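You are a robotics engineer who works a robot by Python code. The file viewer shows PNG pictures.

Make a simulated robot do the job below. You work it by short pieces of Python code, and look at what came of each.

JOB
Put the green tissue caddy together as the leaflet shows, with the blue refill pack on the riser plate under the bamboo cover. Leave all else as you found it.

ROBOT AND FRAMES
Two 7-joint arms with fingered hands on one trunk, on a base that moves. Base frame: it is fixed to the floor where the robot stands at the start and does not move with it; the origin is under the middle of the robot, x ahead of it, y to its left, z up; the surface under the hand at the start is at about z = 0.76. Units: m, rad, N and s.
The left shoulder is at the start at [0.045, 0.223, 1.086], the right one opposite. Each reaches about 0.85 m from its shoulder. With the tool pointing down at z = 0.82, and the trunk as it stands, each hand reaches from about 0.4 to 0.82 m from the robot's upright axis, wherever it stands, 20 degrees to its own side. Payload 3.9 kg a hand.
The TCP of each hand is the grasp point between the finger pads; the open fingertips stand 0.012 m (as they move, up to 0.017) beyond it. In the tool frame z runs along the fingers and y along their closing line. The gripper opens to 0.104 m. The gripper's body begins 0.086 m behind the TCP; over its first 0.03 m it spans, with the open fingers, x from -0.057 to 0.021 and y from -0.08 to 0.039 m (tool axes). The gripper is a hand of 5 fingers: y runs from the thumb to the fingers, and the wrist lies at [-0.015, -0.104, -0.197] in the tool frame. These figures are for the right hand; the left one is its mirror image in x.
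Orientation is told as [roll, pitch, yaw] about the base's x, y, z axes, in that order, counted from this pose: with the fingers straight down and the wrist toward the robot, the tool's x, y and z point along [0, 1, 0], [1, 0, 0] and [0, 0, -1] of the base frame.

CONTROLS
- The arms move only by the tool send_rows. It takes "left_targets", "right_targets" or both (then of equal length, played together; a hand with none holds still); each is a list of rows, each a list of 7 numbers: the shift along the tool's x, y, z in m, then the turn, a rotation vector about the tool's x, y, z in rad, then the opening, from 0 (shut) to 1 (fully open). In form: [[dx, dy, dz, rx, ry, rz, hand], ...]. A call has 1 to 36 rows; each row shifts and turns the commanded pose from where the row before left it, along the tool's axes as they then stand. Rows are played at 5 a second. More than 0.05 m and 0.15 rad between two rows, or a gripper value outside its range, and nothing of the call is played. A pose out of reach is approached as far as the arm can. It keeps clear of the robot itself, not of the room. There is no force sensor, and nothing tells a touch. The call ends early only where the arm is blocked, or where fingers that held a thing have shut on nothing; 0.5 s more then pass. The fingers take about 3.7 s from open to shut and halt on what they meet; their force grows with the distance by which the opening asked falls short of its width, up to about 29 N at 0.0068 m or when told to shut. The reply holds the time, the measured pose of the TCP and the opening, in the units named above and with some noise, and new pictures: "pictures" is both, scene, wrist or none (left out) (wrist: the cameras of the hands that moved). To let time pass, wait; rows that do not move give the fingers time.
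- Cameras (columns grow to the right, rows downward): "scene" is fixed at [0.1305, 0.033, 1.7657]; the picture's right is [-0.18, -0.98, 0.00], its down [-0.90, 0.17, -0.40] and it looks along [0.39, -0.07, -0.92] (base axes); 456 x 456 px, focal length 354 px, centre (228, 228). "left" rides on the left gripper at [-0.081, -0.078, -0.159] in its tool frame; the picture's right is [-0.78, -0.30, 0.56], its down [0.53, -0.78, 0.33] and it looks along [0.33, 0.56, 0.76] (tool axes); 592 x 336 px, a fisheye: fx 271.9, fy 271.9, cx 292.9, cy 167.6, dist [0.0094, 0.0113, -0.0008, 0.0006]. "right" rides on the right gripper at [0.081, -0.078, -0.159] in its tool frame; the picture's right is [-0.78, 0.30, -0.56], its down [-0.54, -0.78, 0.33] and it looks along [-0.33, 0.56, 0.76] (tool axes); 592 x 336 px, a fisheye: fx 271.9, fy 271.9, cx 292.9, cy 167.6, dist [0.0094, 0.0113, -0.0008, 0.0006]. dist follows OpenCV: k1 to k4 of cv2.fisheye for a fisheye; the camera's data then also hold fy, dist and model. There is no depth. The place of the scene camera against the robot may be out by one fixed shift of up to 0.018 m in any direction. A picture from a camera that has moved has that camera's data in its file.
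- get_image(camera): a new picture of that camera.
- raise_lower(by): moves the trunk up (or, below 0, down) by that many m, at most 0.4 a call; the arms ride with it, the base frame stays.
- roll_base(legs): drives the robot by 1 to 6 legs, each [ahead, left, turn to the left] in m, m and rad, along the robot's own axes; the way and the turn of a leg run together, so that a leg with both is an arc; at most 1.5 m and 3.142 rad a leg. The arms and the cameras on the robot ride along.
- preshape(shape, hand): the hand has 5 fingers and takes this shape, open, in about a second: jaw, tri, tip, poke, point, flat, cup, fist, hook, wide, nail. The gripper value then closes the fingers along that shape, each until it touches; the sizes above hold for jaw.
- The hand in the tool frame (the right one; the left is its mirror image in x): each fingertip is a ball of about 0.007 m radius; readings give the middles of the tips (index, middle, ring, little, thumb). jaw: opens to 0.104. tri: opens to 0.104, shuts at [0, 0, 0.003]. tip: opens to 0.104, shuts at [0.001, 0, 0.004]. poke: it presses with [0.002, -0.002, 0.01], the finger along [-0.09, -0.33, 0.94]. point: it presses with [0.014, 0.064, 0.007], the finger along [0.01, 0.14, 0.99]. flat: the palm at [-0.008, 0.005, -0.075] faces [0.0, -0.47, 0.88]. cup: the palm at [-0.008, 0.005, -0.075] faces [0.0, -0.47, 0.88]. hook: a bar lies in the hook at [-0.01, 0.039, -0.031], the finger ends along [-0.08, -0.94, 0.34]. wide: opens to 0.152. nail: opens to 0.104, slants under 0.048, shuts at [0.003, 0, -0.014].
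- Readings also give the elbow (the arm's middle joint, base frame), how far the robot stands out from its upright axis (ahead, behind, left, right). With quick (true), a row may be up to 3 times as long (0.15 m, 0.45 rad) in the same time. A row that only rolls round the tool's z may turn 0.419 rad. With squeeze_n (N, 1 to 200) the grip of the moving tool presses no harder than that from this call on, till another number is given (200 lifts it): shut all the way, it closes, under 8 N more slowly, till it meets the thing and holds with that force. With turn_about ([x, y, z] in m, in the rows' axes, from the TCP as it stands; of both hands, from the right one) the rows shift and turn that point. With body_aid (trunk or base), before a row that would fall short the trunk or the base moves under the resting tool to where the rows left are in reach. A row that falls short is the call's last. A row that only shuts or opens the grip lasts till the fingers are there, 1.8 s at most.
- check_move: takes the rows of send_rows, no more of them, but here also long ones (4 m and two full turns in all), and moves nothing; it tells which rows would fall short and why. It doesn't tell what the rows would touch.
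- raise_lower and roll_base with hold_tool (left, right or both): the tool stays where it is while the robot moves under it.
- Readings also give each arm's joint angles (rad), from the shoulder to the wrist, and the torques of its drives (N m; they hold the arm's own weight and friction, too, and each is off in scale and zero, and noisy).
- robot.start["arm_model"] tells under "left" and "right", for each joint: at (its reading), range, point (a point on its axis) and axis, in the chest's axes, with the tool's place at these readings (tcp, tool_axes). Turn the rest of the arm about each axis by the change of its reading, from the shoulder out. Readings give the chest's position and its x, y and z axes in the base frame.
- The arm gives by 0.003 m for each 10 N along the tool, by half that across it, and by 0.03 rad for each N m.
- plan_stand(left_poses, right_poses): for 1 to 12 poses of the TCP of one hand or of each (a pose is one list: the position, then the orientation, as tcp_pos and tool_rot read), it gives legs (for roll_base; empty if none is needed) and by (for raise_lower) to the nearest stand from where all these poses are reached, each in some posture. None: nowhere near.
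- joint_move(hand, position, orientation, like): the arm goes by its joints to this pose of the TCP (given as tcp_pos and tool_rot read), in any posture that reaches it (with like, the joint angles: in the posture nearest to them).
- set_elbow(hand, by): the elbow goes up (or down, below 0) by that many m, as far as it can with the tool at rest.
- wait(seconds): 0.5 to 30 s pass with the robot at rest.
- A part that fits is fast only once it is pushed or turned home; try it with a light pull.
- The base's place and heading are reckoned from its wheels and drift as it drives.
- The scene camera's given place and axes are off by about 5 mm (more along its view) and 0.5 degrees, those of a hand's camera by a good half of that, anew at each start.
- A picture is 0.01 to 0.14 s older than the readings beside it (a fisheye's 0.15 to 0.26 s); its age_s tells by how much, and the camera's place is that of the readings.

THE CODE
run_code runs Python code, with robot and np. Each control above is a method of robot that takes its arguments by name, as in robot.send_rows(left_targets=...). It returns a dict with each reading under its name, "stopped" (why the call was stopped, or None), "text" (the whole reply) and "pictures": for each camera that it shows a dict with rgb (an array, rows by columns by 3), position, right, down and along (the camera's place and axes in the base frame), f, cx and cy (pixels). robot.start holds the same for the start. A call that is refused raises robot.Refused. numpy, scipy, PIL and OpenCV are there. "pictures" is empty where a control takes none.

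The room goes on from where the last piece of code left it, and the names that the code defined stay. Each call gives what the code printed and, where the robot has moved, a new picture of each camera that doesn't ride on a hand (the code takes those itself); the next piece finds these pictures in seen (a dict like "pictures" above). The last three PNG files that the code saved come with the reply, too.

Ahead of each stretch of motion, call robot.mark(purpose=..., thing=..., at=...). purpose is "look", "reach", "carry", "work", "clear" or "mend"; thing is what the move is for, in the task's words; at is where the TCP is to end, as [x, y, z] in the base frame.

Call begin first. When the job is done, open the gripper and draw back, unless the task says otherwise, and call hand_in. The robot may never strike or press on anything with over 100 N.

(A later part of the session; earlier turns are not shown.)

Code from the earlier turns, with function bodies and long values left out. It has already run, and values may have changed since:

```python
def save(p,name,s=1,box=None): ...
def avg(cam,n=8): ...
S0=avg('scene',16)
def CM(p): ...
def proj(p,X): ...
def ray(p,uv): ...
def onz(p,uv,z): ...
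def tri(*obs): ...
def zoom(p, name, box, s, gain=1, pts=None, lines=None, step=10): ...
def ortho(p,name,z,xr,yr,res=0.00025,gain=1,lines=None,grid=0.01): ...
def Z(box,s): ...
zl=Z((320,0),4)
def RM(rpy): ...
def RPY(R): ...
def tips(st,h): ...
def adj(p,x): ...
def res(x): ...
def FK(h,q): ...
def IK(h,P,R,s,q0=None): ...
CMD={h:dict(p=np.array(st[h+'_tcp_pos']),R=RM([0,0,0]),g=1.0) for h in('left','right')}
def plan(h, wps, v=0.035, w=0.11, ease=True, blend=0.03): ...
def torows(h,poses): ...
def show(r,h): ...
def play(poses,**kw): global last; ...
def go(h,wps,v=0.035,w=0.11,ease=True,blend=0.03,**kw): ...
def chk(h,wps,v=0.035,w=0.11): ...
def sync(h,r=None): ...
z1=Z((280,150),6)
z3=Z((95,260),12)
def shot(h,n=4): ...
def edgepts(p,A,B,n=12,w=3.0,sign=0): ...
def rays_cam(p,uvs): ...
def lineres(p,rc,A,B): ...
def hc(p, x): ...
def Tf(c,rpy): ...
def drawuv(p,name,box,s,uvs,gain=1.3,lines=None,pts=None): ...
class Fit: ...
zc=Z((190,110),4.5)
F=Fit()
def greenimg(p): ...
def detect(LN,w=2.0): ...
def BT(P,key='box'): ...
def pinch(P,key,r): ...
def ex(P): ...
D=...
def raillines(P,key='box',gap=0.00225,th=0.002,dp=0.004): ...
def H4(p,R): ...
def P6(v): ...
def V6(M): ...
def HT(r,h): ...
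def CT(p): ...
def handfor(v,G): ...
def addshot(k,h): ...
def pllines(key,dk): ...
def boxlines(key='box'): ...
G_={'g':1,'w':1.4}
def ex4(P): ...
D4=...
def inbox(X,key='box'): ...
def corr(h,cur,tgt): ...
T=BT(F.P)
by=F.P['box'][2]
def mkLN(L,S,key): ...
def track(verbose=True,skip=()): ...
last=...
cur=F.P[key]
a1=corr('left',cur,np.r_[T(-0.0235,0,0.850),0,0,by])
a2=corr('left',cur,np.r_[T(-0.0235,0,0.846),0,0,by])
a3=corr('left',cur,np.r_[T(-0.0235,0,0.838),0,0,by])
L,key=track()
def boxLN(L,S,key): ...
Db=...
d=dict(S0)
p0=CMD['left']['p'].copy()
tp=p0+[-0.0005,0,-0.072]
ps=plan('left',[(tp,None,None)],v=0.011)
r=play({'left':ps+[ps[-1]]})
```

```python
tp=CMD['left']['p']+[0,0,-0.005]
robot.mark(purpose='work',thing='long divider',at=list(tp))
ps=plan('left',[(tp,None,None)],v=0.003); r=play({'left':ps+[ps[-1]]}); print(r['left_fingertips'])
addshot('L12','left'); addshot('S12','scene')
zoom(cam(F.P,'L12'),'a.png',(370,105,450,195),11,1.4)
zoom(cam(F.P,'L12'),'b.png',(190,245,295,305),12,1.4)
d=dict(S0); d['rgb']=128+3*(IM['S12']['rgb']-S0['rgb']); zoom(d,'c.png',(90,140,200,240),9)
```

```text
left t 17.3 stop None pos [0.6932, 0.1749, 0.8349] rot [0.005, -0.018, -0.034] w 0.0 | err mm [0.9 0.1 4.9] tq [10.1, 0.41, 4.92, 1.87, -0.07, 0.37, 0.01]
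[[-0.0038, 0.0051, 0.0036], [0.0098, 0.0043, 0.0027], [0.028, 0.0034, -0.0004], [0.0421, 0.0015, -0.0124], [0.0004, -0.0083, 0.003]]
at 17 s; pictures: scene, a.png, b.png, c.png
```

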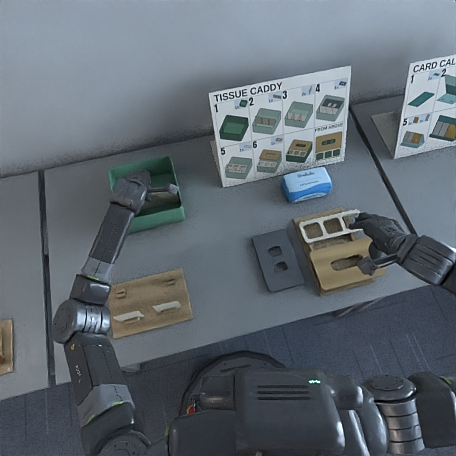

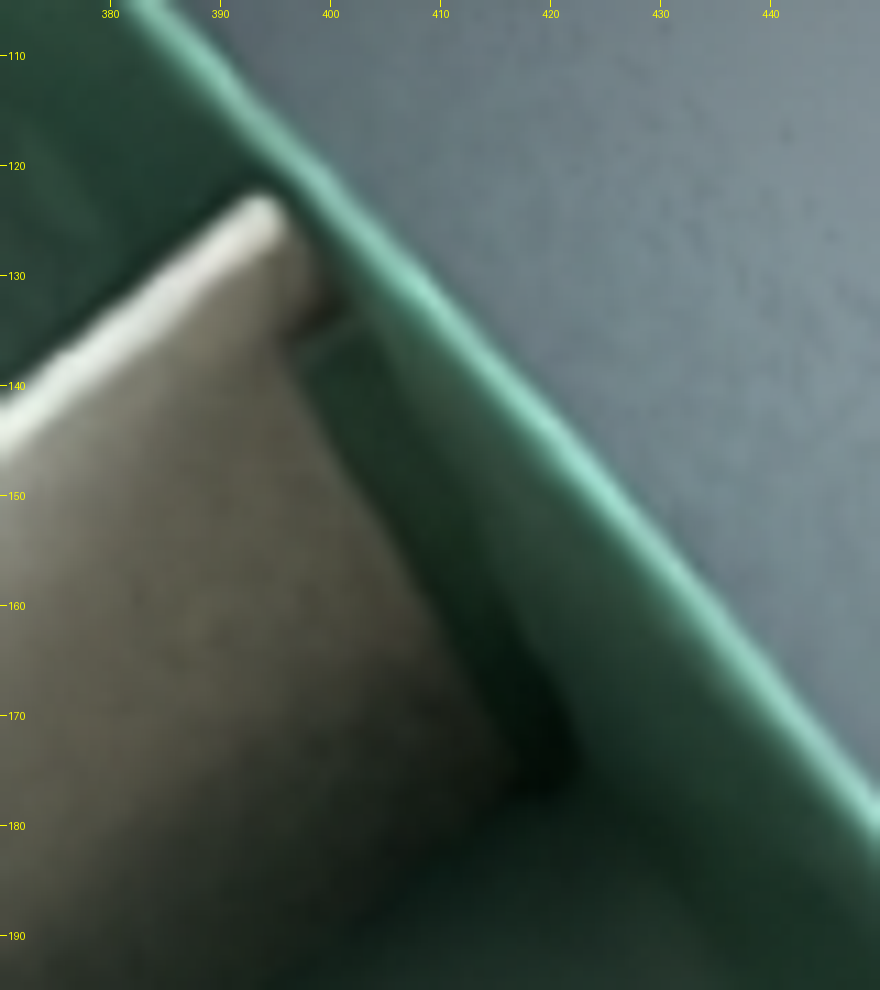

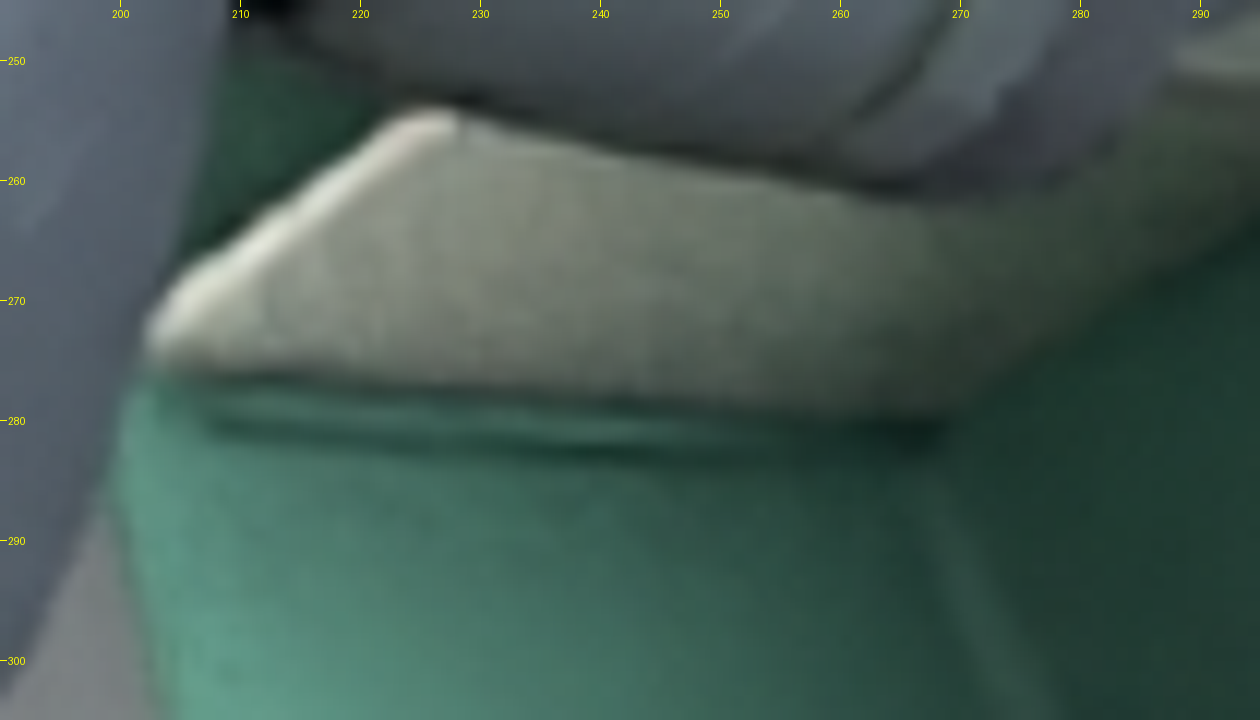

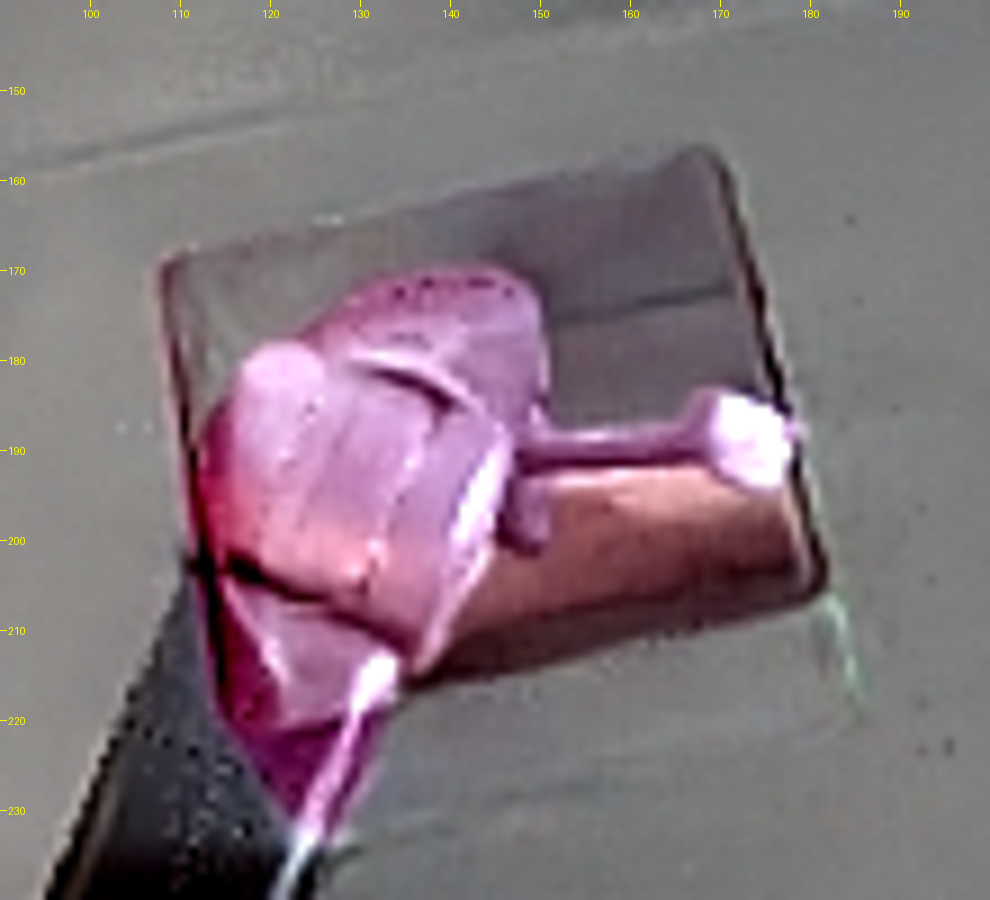

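```python
C={k:cam(F.P,k) for k in ('S0','L0','L1','L2','R0')}
print('sR TR',tri((C['S0'],z3(997,494)),(C['L1'],z1(1090,671)),(C['L2'],zc(1221,673))))
print('sR TL',tri((C['S0'],z3(692,560)),(C['L1'],z1(614,914)),(C['L2'],zc(756,897))))
print('sL TR',tri((C['S0'],z3(525,612)),(C['L1'],z1(349,1022)),(C['L2'],zc(515,988))))
print('sL TL',tri((C['S0'],z3(217,686)),(C['L0'],zl(941,1109))))
print('sL BR',onz(C['L1'],z1(531,955),0.767),onz(C['L2'],zc(716,924),0.767),'BL',onz(C['L0'],zl(850,1102),0.767))
for z in (0.84,0.845): print(z,onz(C['L2'],zc(1221,673),z),onz(C['L2'],zc(756,897),z),onz(C['L2'],zc(515,988),z),onz(C['L0'],zl(941,1109),z))
for roll in (0,0.15,0.3):
    P=[[0.356,0.264,0.832,roll,0,0.06],[0.363,0.162,0.832,roll,0,0.06],[0.356,0.264,0.88,roll,0,0.06],[0.363,0.162,0.88,roll,0,0.06],[0.657,0.145,0.83,roll,0,-1.51],[0.657,0.145,0.94,roll,0,-1.51],[0.654,0.21,0.83,roll,0,-1.51]]
    print(roll,robot.plan_stand(left_poses=P)['text'],'|',robot.plan_stand(left_poses=P[:4])['text'],'|',robot.plan_stand(left_poses=P[4:])['text'])
    P=[p[:3]+[-roll,0,p[5] if p[5]>0 else 1.63] for p in P]
    print(' right',robot.plan_stand(right_poses=P)['text'])
ortho(C['R0'],'a.png',0.787,(0.3,0.6),(-0.48,-0.1),0.00028,1.3,grid=0.02)
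ortho(C['S0'],'b.png',0.787,(0.3,0.6),(-0.48,-0.1),0.00028,1.3,grid=0.02)
```

```text
sR TR (array([0.3639, 0.1304, 0.8375]), [array([-0.2,  0.2]), array([ 0.3, -0.3]), array([ 0.2, -0.6])])
sR TL (array([0.3604, 0.1949, 0.8456]), [array([0.2, 0.2]), array([-0.1, -0.5]), array([-0.9,  0.1])])
sL TR (array([0.3573, 0.232 , 0.8474]), [array([-0.4, -0.3]), array([1.3, 0.2]), array([0.1, 0.5])])
sL TL (array([0.3543, 0.2983, 0.842 ]), [array([-0.1,  0.2]), array([ 0. , -0.5])])
sL BR [0.3575 0.2355 0.767 ] [0.357  0.2358 0.767 ] BL [0.353  0.2983 0.767 ]
0.84 [0.3636 0.1307 0.84  ] [0.3603 0.1966 0.84  ] [0.3574 0.2368 0.84  ] [0.3536 0.2979 0.84  ]
0.845 [0.3636 0.1307 0.845 ] [0.3603 0.1946 0.845 ] [0.3576 0.2335 0.845 ] [0.3546 0.2993 0.845 ]
0 legs: [[0.3, -0.225, 0.0], [0.0, 0.0, -0.262]]
by: 0.1 | legs: []
by: 0.1 | legs: [[0.15, 0.0, 0.0]]
by: 0.0
 right legs: [[0.075, 0.075, 0.0], [0.0, 0.0, 0.524]]
by: 0.0
0.15 legs: [[0.15, -0.225, 0.0], [0.0, 0.0, -0.524]]
by: -0.1 | legs: []
by: 0.1 | legs: [[0.075, 0.0, 0.0]]
by: -0.1
 right legs: [[0.075, 0.15, 0.0], [0.0, 0.0, 0.262]]
by: 0.0
0.3 legs: [[0.075, 0.225, 0.0]]
by: 0.0 | legs: []
by: 0.1 | legs: [[0.075, 0.0, 0.0]]
by: 0.0
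 right legs: [[0.075, 0.075, 0.0], [0.0, 0.0, 0.262]]
by: 0.0
at 17 s; pictures: scene, a.png, b.png
```

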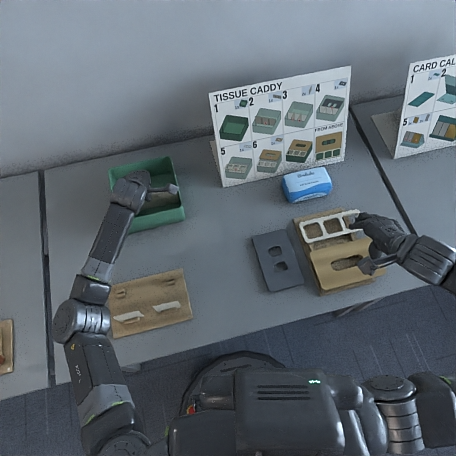

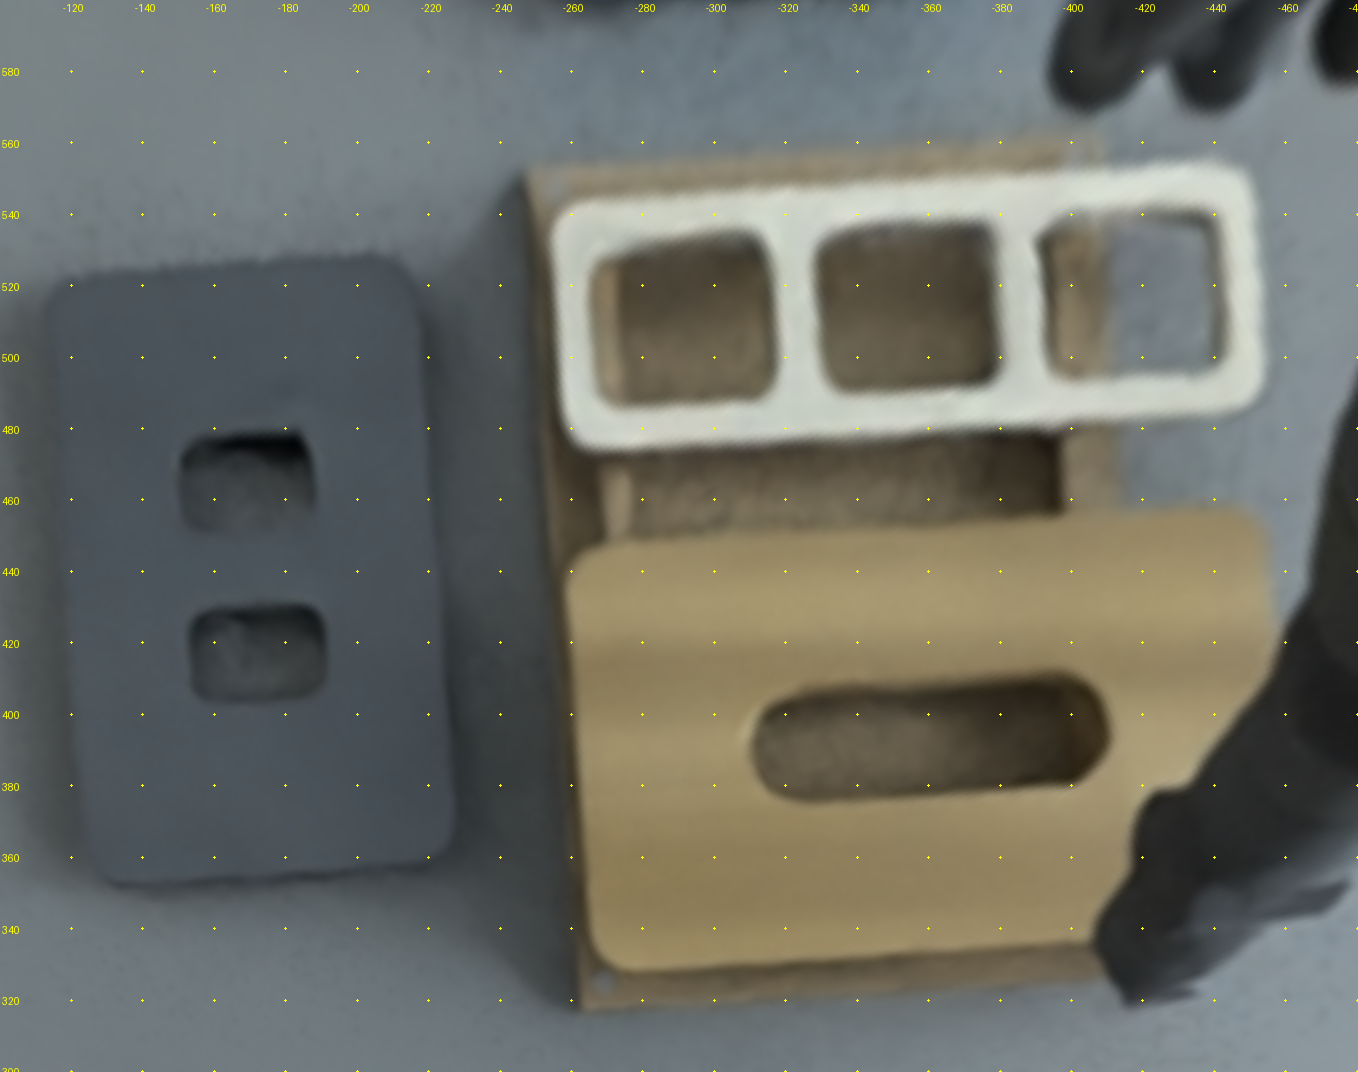

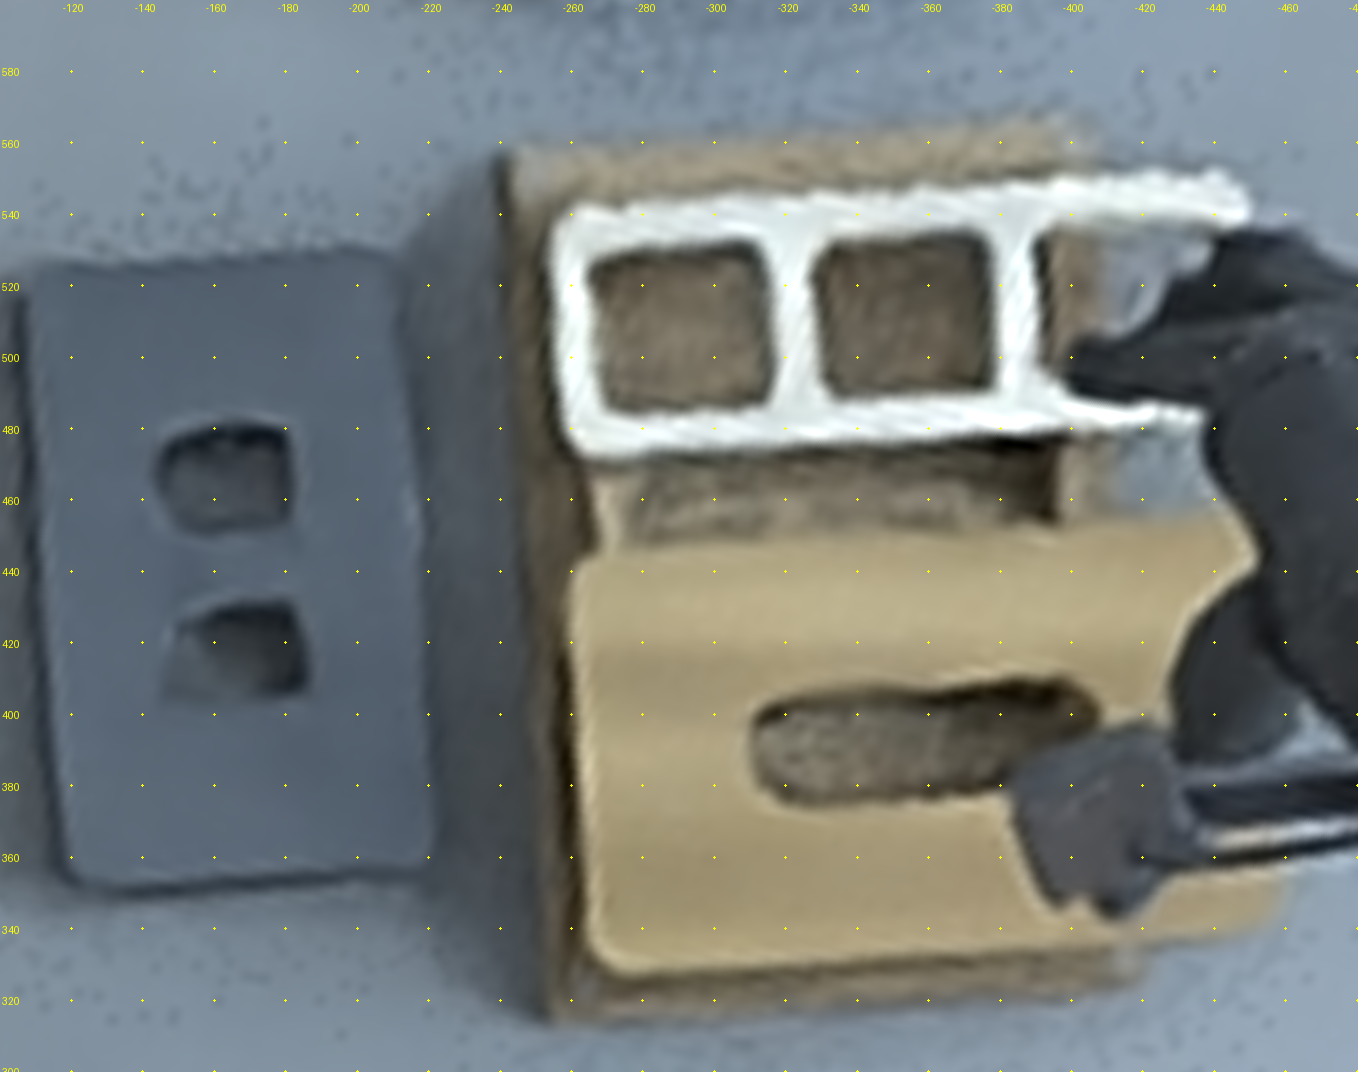

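```python
robot.mark(purpose='clear',thing='long divider',at=[0.692,0.175,0.915])
p=CMD['left']['p'];R=CMD['left']['R']
r=play({'left':[(p+[0,0,0.003],R,0.0),(p+[0,0,0.003],R,0.25)]})
last=r=robot.raise_lower(by=0.08); print(r['text']); sync('left'); sync('right')
addshot('L13','left'); addshot('S13','scene')
zoom(cam(F.P,'L13'),'a.png',(170,60,500,336),4.6,1.4)
for roll in (0,0.2,0.35):
  for lp in [[0.356,0.266,0.832,roll,0,0.06],[0.363,0.162,0.832,roll,0,0.06],[0.356,0.266,0.87,roll,0,0.06],[0.363,0.162,0.87,roll,0,0.06],[0.657,0.145,0.83,roll,0,-1.51],[0.657,0.145,0.94,roll,0,-1.51],[0.654,0.21,0.83,roll,0,-1.51]]:
    q,e,el=IK('left',np.array(lp[:3]),RM(lp[3:]),r); print(lp,q,round(e,4))
```

```text
left t 19.1 stop None pos [0.6938, 0.1741, 0.835] rot [0.007, -0.014, -0.034] w 0.0246 | err mm [ 1.5 -0.7  2. ] tq [12.72, 1.93, 6.97, 2.81, -0.28, 0.68, 0.05]
t: 20.7
left_tcp_pos: [0.6919, 0.1759, 0.9128]
left_tool_rot: [0.008, -0.019, -0.035]
left_gripper_width: 0.0252
left_shape: jaw
left_fingertips: [[-0.0058, 0.0196, 0.0035], [0.0109, 0.0202, 0.0041], [0.0279, 0.0205, -0.0001], [0.0415, 0.0232, -0.0118], [-0.0001, -0.0199, 0.0037]]
left_joint angles: [1.08, 0.225, -0.555, 1.047, 0.412, -1.283, 0.319]
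left_joint torques: [13.33, 0.29, 4.81, 3.73, -0.06, 0.78, 0.01]
left_elbow: [0.3087, 0.2853, 1.0246]
right_tcp_pos: [0.3758, -0.3309, 1.0502]
right_tool_rot: [0.003, -0.002, 0.001]
right_gripper_width: 0.1038
right_shape: jaw
right_fingertips: [[0.006, 0.058, 0.0029], [-0.0113, 0.0595, 0.0044], [-0.0283, 0.0592, -0.0003], [-0.0429, 0.0577, -0.0188], [0.0004, -0.0591, 0.0022]]
right_joint angles: [0.113, 1.841, 0.098, 2.334, -1.754, 1.059, -2.239]
right_joint torques: [4.48, 7.95, 5.3, -0.44, -0.6, -0.56, 0.19]
right_elbow: [0.0345, -0.5378, 1.2627]
trunk travel left (down, up): [-0.286, 0.105]
robot x, y, heading: [-0.0023, -0.001, -0.001]
stands out: [0.75, 0.375, 0.359, 0.617]
chest position: [-0.0171, -0.0026, 1.1717]
chest axes: [[0.9991, 0.0001, -0.0423], [0.0, 1.0, 0.0013], [0.0423, -0.0013, 0.9991]]
[0.356, 0.266, 0.832, 0, 0, 0.06] [-0.0838  0.532  -0.0412  2.3736  0.3098 -1.5353  0.4508] 0.0
[0.363, 0.162, 0.832, 0, 0, 0.06] [ 0.1862  0.5061 -0.5416  2.356   0.0916 -1.6906  0.773 ] 0.0
[0.356, 0.266, 0.87, 0, 0, 0.06] [ 0.01    0.5386 -0.0122  2.4352  0.3729 -1.6843  0.4557] 0.0
[0.363, 0.162, 0.87, 0, 0, 0.06] [ 0.2802  0.4889 -0.5212  2.4167  0.1563 -1.8333  0.7654] 0.0
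[0.657, 0.145, 0.83, 0, 0, -1.51] [ 1.328   0.0558 -0.2075  0.1306  0.8709 -1.3577 -1.6517] 0.019
[0.657, 0.145, 0.94, 0, 0, -1.51] [ 1.4973  0.0597 -0.211   0.1345  0.8619 -1.5333 -1.5425] 0.0089
[0.654, 0.21, 0.83, 0, 0, -1.51] [ 1.327   0.1538 -0.1949  0.1302  0.8791 -1.4108 -1.7318] 0.0211
[0.356, 0.266, 0.832, 0.2, 0, 0.06] [ 0.0626  0.7025 -0.3531  2.3825  0.1457 -1.6433  0.636 ] 0.0
[0.363, 0.162, 0.832, 0.2, 0, 0.06] [ 0.3257  0.4868 -0.7458  2.3131 -0.0488 -1.8665  0.7726] 0.0
[0.356, 0.266, 0.87, 0.2, 0, 0.06] [ 0.1523  0.7004 -0.3195  2.4451  0.2249 -1.7774  0.6146] 0.0
[0.363, 0.162, 0.87, 0.2, 0, 0.06] [ 0.676   0.6544 -1.0127  2.3723  0.2449 -1.9571  1.0865] 0.0001
[0.657, 0.145, 0.83, 0.2, 0, -1.51] [ 1.1558  0.1202 -0.323   0.4875  0.9822 -1.3522 -1.6067] 0.0002
[0.657, 0.145, 0.94, 0.2, 0, -1.51] [ 1.2406  0.1737 -0.3693  0.7053  1.0288 -1.5413 -1.3951] 0.0001
[0.654, 0.21, 0.83, 0.2, 0, -1.51] [ 1.1782  0.2054 -0.268   0.4235  0.9905 -1.4023 -1.723 ] 0.0002
[0.356, 0.266, 0.832, 0.35, 0, 0.06] [ 0.207   0.7482 -0.586   2.3664  0.036  -1.7628  0.699 ] 0.0
[0.363, 0.162, 0.832, 0.35, 0, 0.06] [ 0.8868  0.6466 -1.3889  2.2616  0.249  -1.9571  1.2663] 0.0002
[0.356, 0.266, 0.87, 0.35, 0, 0.06] [ 0.2905  0.7423 -0.5499  2.4312  0.1149 -1.8852  0.665 ] 0.0
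[0.363, 0.162, 0.87, 0.35, 0, 0.06] [ 1.1987  0.6592 -1.5886  2.3211  0.504  -1.9571  1.4636] 0.0002
[0.657, 0.145, 0.83, 0.35, 0, -1.51] [ 1.0007  0.21   -0.4153  0.8143  1.0522 -1.2706 -1.5373] 0.0001
[0.657, 0.145, 0.94, 0.35, 0, -1.51] [ 1.1235  0.2526 -0.4277  0.9668  1.0722 -1.4489 -1.3533] 0.0001
[0.654, 0.21, 0.83, 0.35, 0, -1.51] [ 0.999   0.292  -0.3401  0.7809  1.0841 -1.3324 -1.6496] 0.0001
at 21 s; pictures: scene, a.png
```

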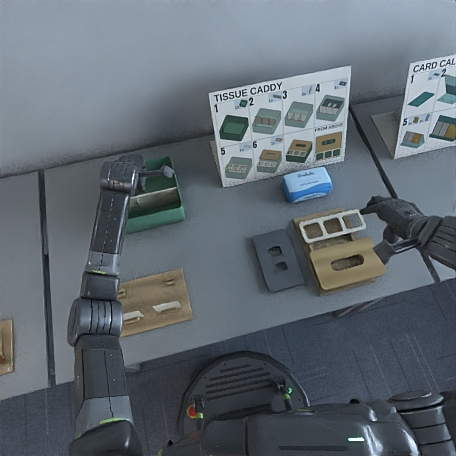

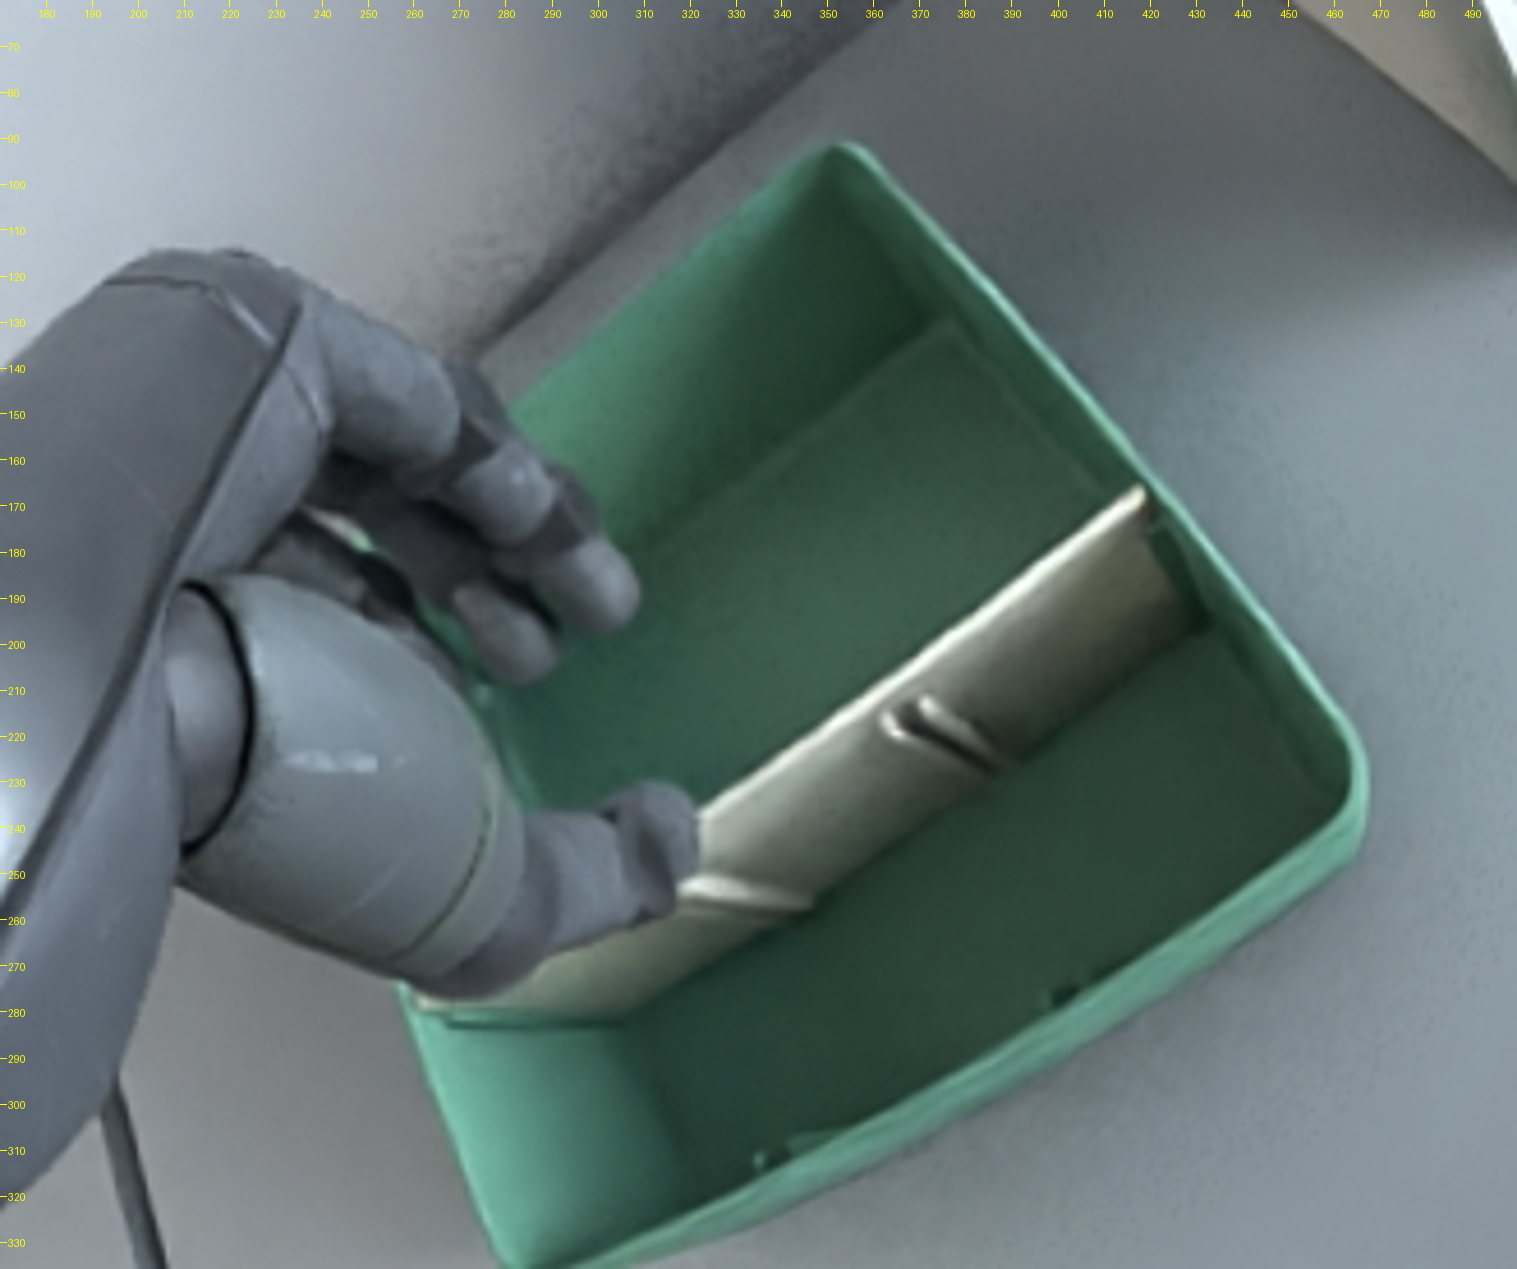

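```python
robot.mark(purpose='reach',thing='short divider',at=[0.362,0.16,0.833])
last=r=robot.preshape(shape='tri',hand='left'); print(r['left_fingertips'],r['left_gripper_width']); CMD['left']['g']=1.0
t=chk('left',[([0.47,0.165,0.905],[0.2,0,0.03],0.5),([0.364,0.159,0.875],[0.3,0,0.06],0.3),([0.364,0.159,0.832],None,None)])
t=chk('left',[([0.47,0.23,0.905],[0.2,0,0.03],0.5),([0.357,0.263,0.875],[0.3,0,0.06],0.3),([0.357,0.263,0.832],None,None)])
```

```text
[[-0.0083, 0.0577, 0.0032], [0.0076, 0.0588, 0.0041], [0.0249, -0.0089, -0.051], [0.0363, -0.0091, -0.0566], [0.0001, -0.0584, 0.0015]] 0.0958
every row is in reach
left fingertips at the last pose, as now bent (base frame): [[0.422, 0.154, 0.829], [0.422, 0.17, 0.833], [0.356, 0.166, 0.891], [0.354, 0.174, 0.901], [0.305, 0.154, 0.833]]
every row is in reach
left fingertips at the last pose, as now bent (base frame): [[0.415, 0.258, 0.829], [0.415, 0.274, 0.833], [0.349, 0.27, 0.892], [0.347, 0.278, 0.902], [0.298, 0.259, 0.834]]
at 22 s; pictures: scene
```

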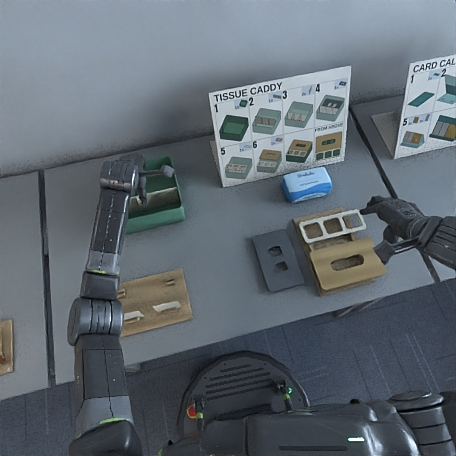

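```python
g1=np.array([0.3625,0.162,0.835])
robot.mark(purpose='reach',thing='short divider',at=list(g1))
r=go('left',[([0.47,0.165,0.905],[0.2,0,0.03],0.45),(g1+[0,0,0.045],[0.3,0,0.057],0.28),(g1,None,0.24)],v=0.028,blend=0.02); print(r['left_fingertips'],r['left_joint angles'])
addshot('L14','left')
zoom(cam(F.P,'L14'),'a.png',(170,60,500,336),4.6,1.4,pts=tips(r,'left'))
```

```text
left t 26.2 stop None pos [0.3629, 0.1603, 0.8379] rot [0.3, 0.003, 0.059] w 0.024 | err mm [ 0.4 -1.7  2.9] tq [7.5, 2.18, 6.63, 2.31, -0.55, -0.05, 0.08]
[[-0.0075, 0.0184, 0.0049], [0.009, 0.0178, 0.0028], [0.0246, -0.0063, -0.0559], [0.0359, -0.0084, -0.0622], [-0.0003, -0.0161, 0.0015]] [0.873, 0.665, -1.346, 2.285, 0.271, -1.93, 1.269]
at 26 s; pictures: scene, a.png
```

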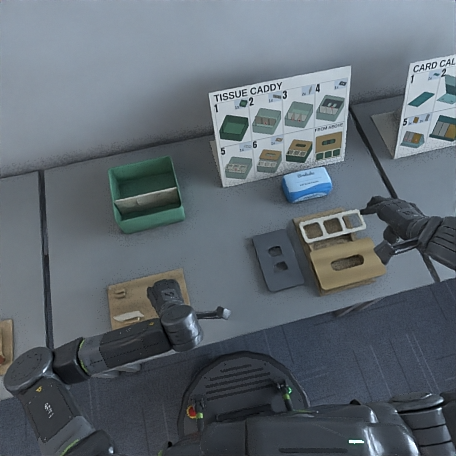

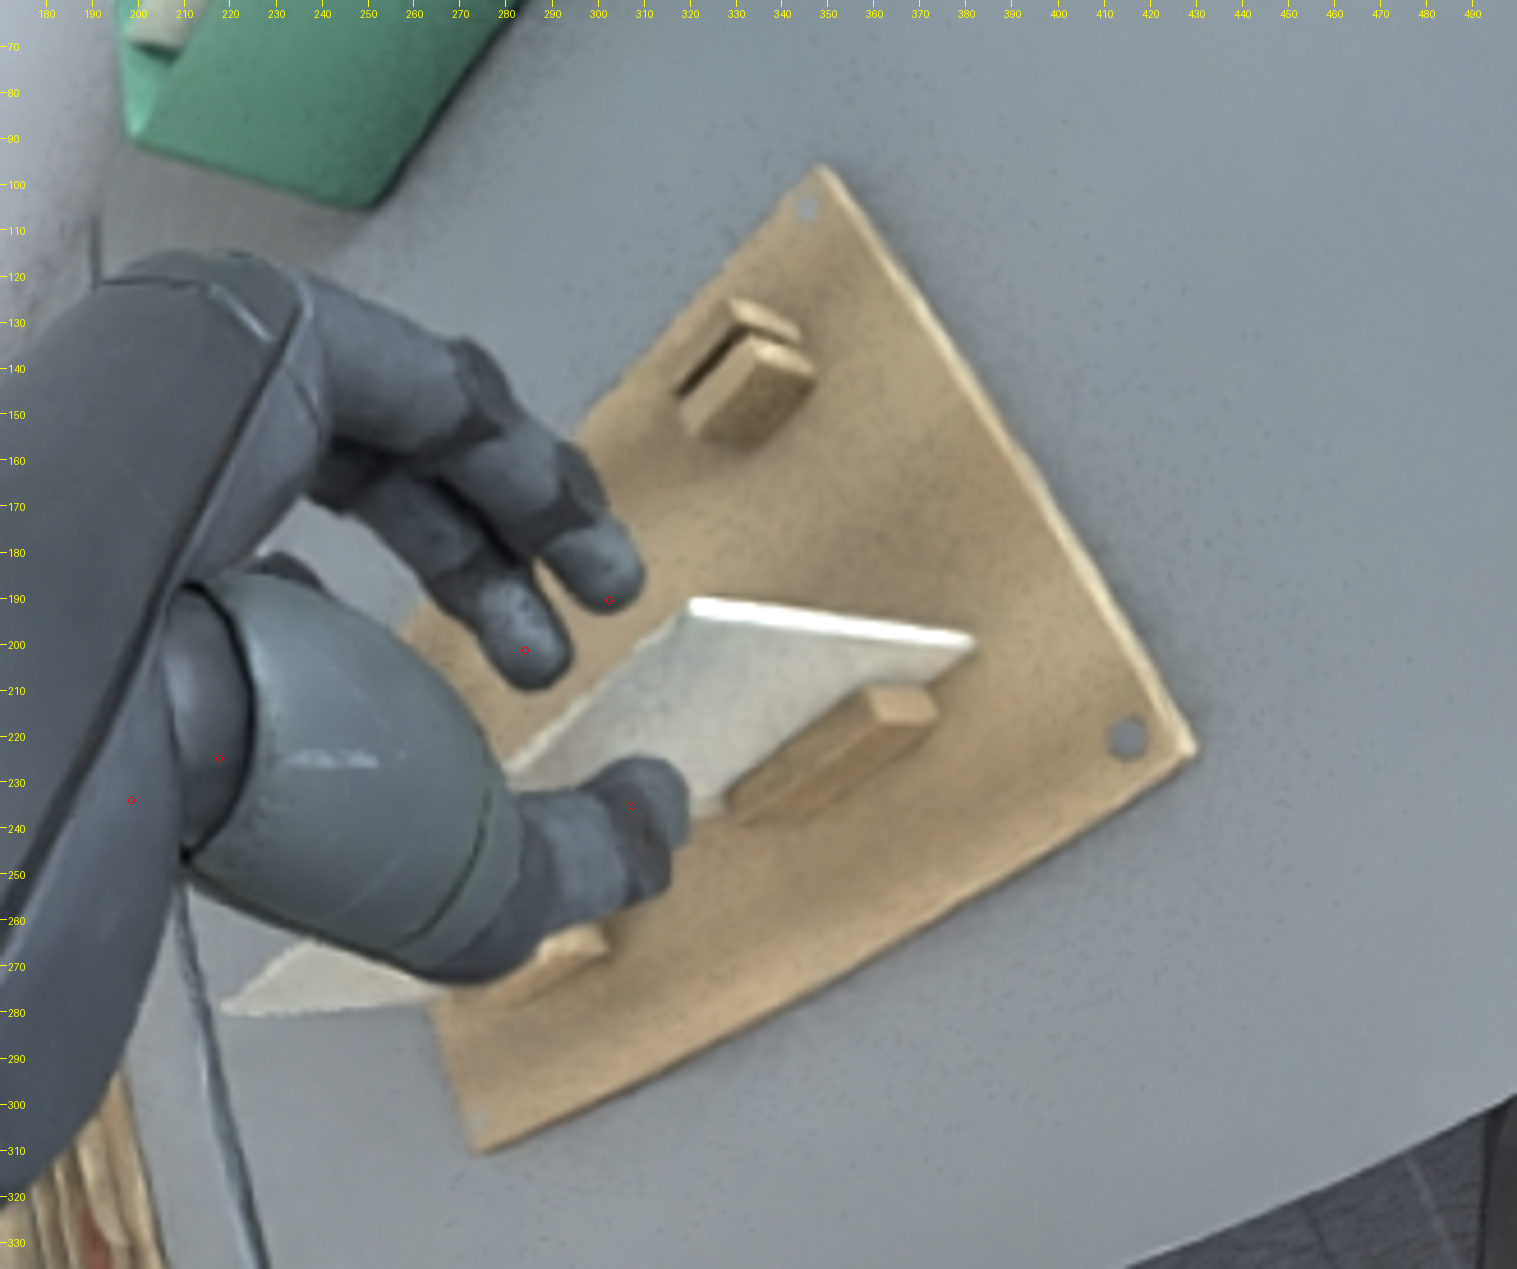

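```python
z7=Z((170,60),4.6)
PT['scFR'].append(('L14',z7(807,208))); PT['scNR'].append(('L14',z7(1127,738))); PT['bNL'].append(('L14',z7(474,1154)))
F.sig['nL14']=np.array([.0012]*3+[.003]*3)
F.add('sd',[0.032,0.078,0.003],[.005,.005,.0004])
F.add('sR0',[0.362,0.1626,0.767,0,0,0.057],[.005,.005,.004,.001,.02,.03]); F.add('sL0',[0.3557,0.2665,0.767,0,0,0.057],[.005,.005,.004,.001,.02,.03])
F.solve(mkres([],PT),['nL14'])
LNs=[('L14',plline('sR0','sd','T',1),.1,.7,1),('L14',plline('sR0','sd','R',1),.1,.9,1),('L14',plline('sR0','sd','B',-1),.06,.2,1,{'n':4}),
('L14',plline('sL0','sd','T',1),.5,.92,1),('L14',plline('sL0','sd','L',-1),.3,.9,1),
('L0',plline('sL0','sd','T',-1),.4,.92,1),('L0',plline('sL0','sd','L',-1),.15,.85,1),
('L1',plline('sR0','sd','T',1),.1,.9,1),('L1',plline('sR0','sd','T',-1),.1,.9,1),('L1',plline('sL0','sd','T',-1),.1,.7,1),('L1',plline('sL0','sd','T',1),.1,.7,1)]
def PP(P,key,dk,sx,sy,sz):
    l,H,t=P[dk]; return Tf(P[key][:3],P[key][3:])(sx*t/2,sy*l,sz*H)
def ex5(P):
    o=ex4(P); c1,c2=cam(P,'L1'),cam(P,'L2')
    for c,k,s,uv in ((c1,'sR0',(0,-1,1),z1(1090,671)),(c1,'sR0',(0,1,1),z1(614,914)),(c2,'sR0',(0,-1,1),zc(1221,673)),(c2,'sR0',(0,1,1),zc(756,897)),(c1,'sL0',(0,-1,0),z1(531,955)),(c2,'sL0',(0,-1,0),zc(716,924))):
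        o+=list(proj(c,PP(P,k,'sd',*s))-uv)
    return o+[(P['sR0'][2]-P['sL0'][2])/0.0002,(P['sR0'][2]-P['ld0'][2])/0.0002]
for w in (2,1.3):
    Ds=detect(LNs,w); F.solve(mkres(D+D4+Ds,PT,KN,ex5),['cS','cL','cR','box','bd','rail','ld','ld0','ld3','ld4','sd','sR0','sL0','nL0','nL1','nL2','nL3','nL4','nR0','nL14'])
for k in ['cS','cL','box','bd','rail','ld','sd','sR0','sL0','nL14']: print(k,F.P[k],F.sd[k])
report(Ds)
p=CMD['left']['p']+[0,0.001,-0.002]; R=CMD['left']['R']
r=play({'left':[(p,R,0.16),(p,R,0.0)]},squeeze_n=8); print(r['left_fingertips'])
addshot('L15','left')
zoom(cam(F.P,'L15'),'a.png',(210,120,440,336),6,1.2,pts=tips(r,'left'),lines=pllines('sR0','sd'))
```

```text
cS [ 0.0118  0.004  -0.0071  0.0028 -0.0076 -0.013 ] [0.0049 0.0059 0.0031 0.0051 0.0051 0.0029]
cL [-0.0009  0.0009  0.0004 -0.0011  0.0002  0.0057] [0.001  0.001  0.0014 0.0027 0.0026 0.002 ]
box [0.7142 0.1816 0.0592] [0.0011 0.001  0.0032]
bd [0.0947 0.0979 0.8523 0.762  0.0027] [0.0003 0.0003 0.0013 0.002  0.0002]
rail [-0.0234  0.8444  0.0319] [0.0012 0.0026 0.0009]
ld [0.0938 0.0876 0.0029] [0.0007 0.0015 0.0005]
sd [0.0324 0.0735 0.0029] [0.0003 0.0016 0.0002]
sR0 [ 0.3624  0.1633  0.7685  0.     -0.0038  0.0573] [0.0011 0.0011 0.0017 0.001  0.0089 0.0069]
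sL0 [0.3559 0.2669 0.7685 0.     0.0008 0.0562] [0.0011 0.0011 0.0017 0.001  0.0082 0.011 ]
nL14 [-0.0003  0.0003 -0.0008  0.0009  0.0004  0.0012] [0.0008 0.0007 0.0009 0.0023 0.0026 0.0024]
0:L14 n10 -0.06/0.25; 1:L14 n10 -0.00/0.18; 2:L14 n4 0.11/0.16; 3:L14 n10 0.01/0.16; 4:L14 n10 -0.02/0.18; 5:L0 n8 -0.01/0.06; 6:L0 n10 -0.08/0.10; 7:L1 n10 0.05/0.07; 8:L1 n10 -0.07/0.15; 9:L1 n6 0.06/0.08; 10:L1 n8 -0.06/0.12; 
left t 28.3 stop None pos [0.3626, 0.1609, 0.8354] rot [0.3, 0.003, 0.059] w 0.0014 | err mm [ 0.1 -2.1  2.4] tq [7.19, 3.59, 6.54, 2.46, -0.61, 0.01, 0.08]
[[-0.0087, 0.0058, 0.0033], [0.0094, 0.0048, 0.0037], [0.0252, -0.0077, -0.0617], [0.0361, -0.0072, -0.0655], [0.0004, -0.0074, 0.0026]]
at 28 s; pictures: scene, a.png
```

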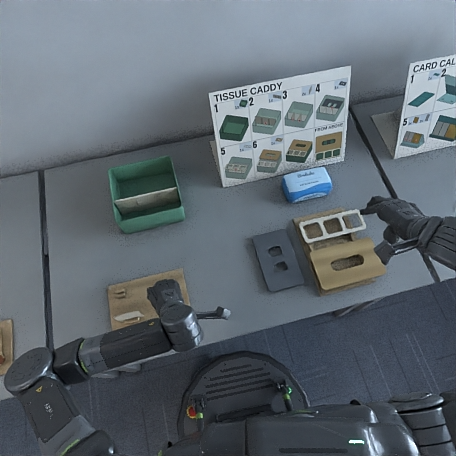

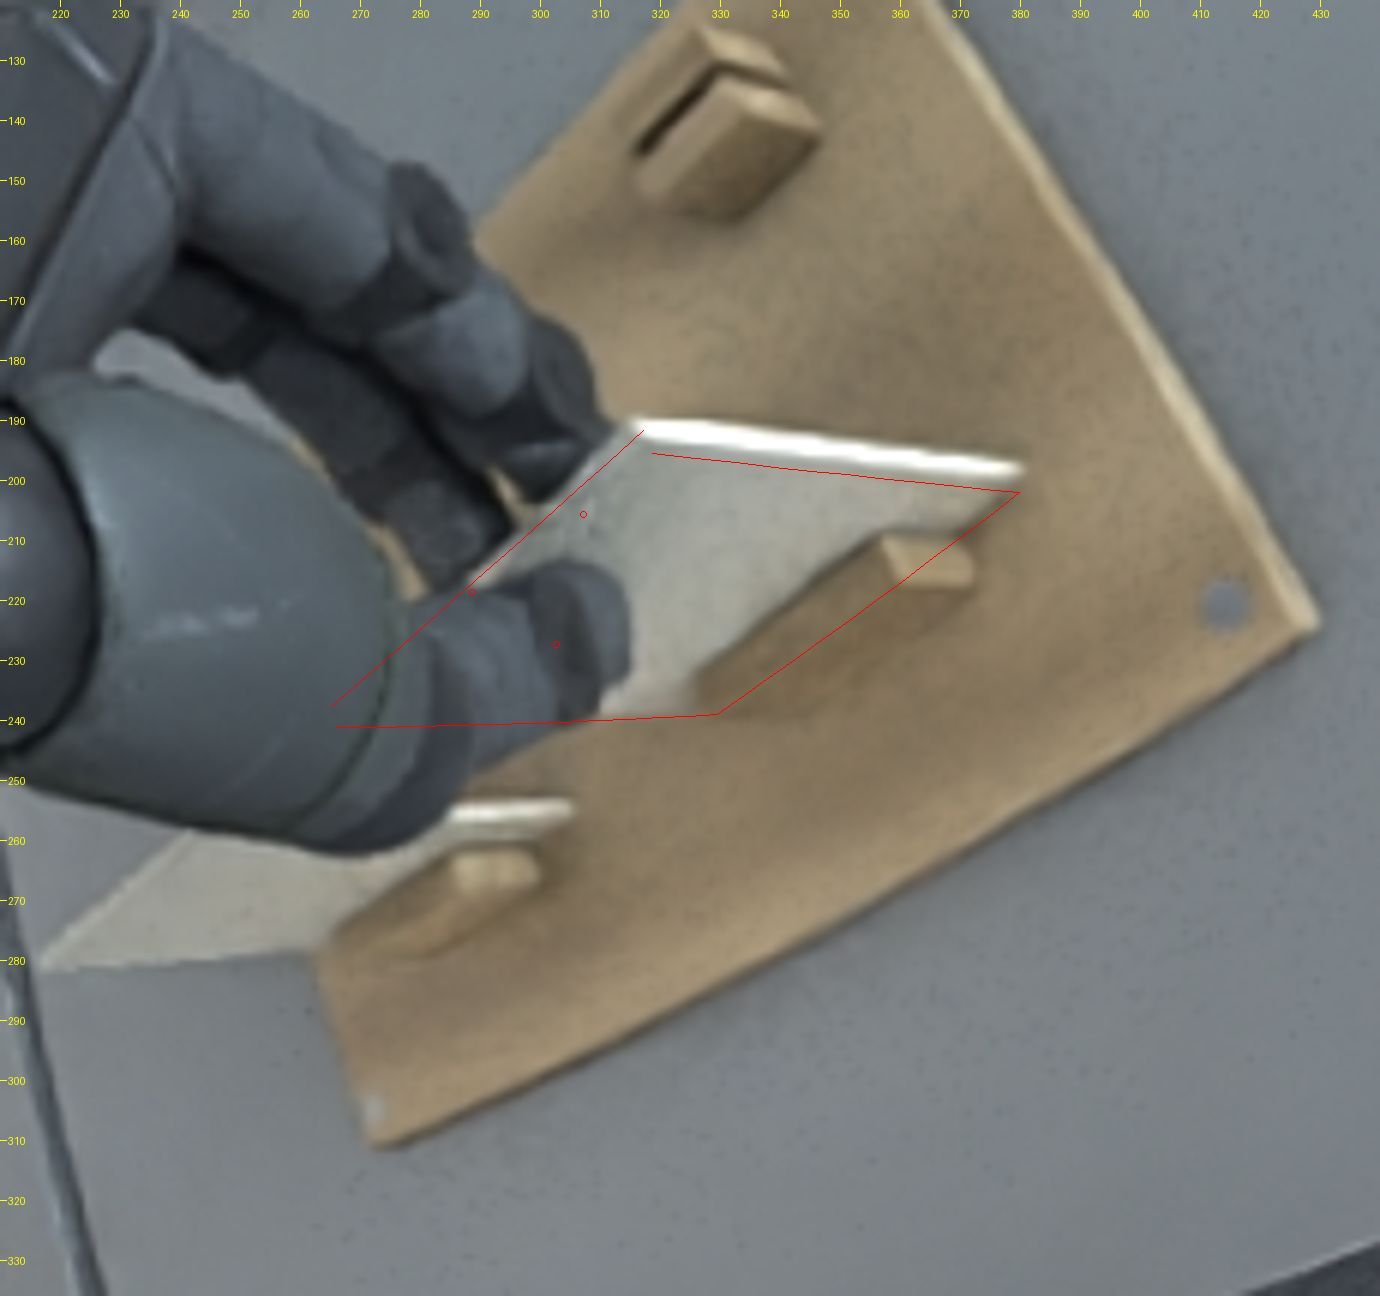

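```python
addshot('S15','scene')
def boxS(S,key): return [(S,boxline('F','t',1,key),.12,.85,1),(S,boxline('L','t',0,key),.12,.88,1,G_),(S,boxline('B','t',0,key),.12,.88,1,G_),(S,boxline('R','t',1,key),.5,.88,.7)]
for S,key in (('S0','bs0'),('S15','bs15')):
    F.add(key,F.P['box'],0.02)
    for w in (1.6,1.3): F.solve(mkres(detect(boxS(S,key),w)),[key])
    print(F.P[key])
F.add('box2',F.P['box']+F.P['bs15']-F.P['bs0'],[.001,.001,.005]); print(F.P['box2'])
GR=np.linalg.inv(HT(last,'left'))@P6(F.P['sR0'])
T=BT(F.P,'box2'); by=F.P['box2'][2]
tp,tR=handfor(np.r_[T(-0.0585,-0.0319,0.863),0,0,by-np.pi/2],GR); print(tp,RPY(tR))
p=CMD['left']['p']
wps=[(p+[0,0,0.035],None,None),([0.45,0.165,0.925],[0.3,0,-0.3],None),([0.56,0.155,0.945],[0.3,0,-1.0],None),(tp,tR,None)]
t=chk('left',wps,v=0.028)
if t.startswith('every'):
    robot.mark(purpose='carry',thing='short divider',at=list(tp))
    ps=plan('left',wps,v=0.026,w=0.11,blend=0.012); r=play({'left':ps+[ps[-1]]}); print(r['left_fingertips'],r['left_joint angles'])
    addshot('L16','left'); addshot('S16','scene')
    F.add('s16',V6(HT(r,'left')@GR),[.01,.01,.01,.1,.1,.1])
    zoom(cam(F.P,'L16'),'a.png',(230,90,480,336),5.5,1.3,lines=pllines('s16','sd')+boxlines('box2'))
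    zoom(cam(F.P,'S16'),'b.png',(90,140,200,240),11,1.3,lines=pllines('s16','sd'))
```

```text
[0.7143 0.1822 0.0619]
[0.7146 0.1811 0.0629]
[0.7144 0.1806 0.0602]
[0.6556 0.1448 0.9299] [ 0.3     0.0068 -1.5089]
every row is in reach
left fingertips at the last pose, as now bent (base frame): [[0.648, 0.137, 0.926], [0.666, 0.14, 0.93], [0.661, 0.151, 0.997], [0.67, 0.151, 1.006], [0.656, 0.152, 0.929]]
left t 33.4 stop None pos [0.6549, 0.1427, 0.9307] rot [0.296, 0.009, -1.506] w 0.0009 | err mm [-0.7 -2.1  0.8] tq [12.97, 1.69, 7.18, 2.3, 0.48, 0.6, 0.03]
[[-0.0087, 0.0058, 0.0033], [0.0094, 0.0048, 0.0037], [0.0251, -0.004, -0.0641], [0.0372, -0.0062, -0.0707], [0.0004, -0.0074, 0.0026]] [1.326, 0.417, -1.058, 0.899, 1.606, -1.199, -1.285]
at 33 s; pictures: scene, a.png, b.png
```

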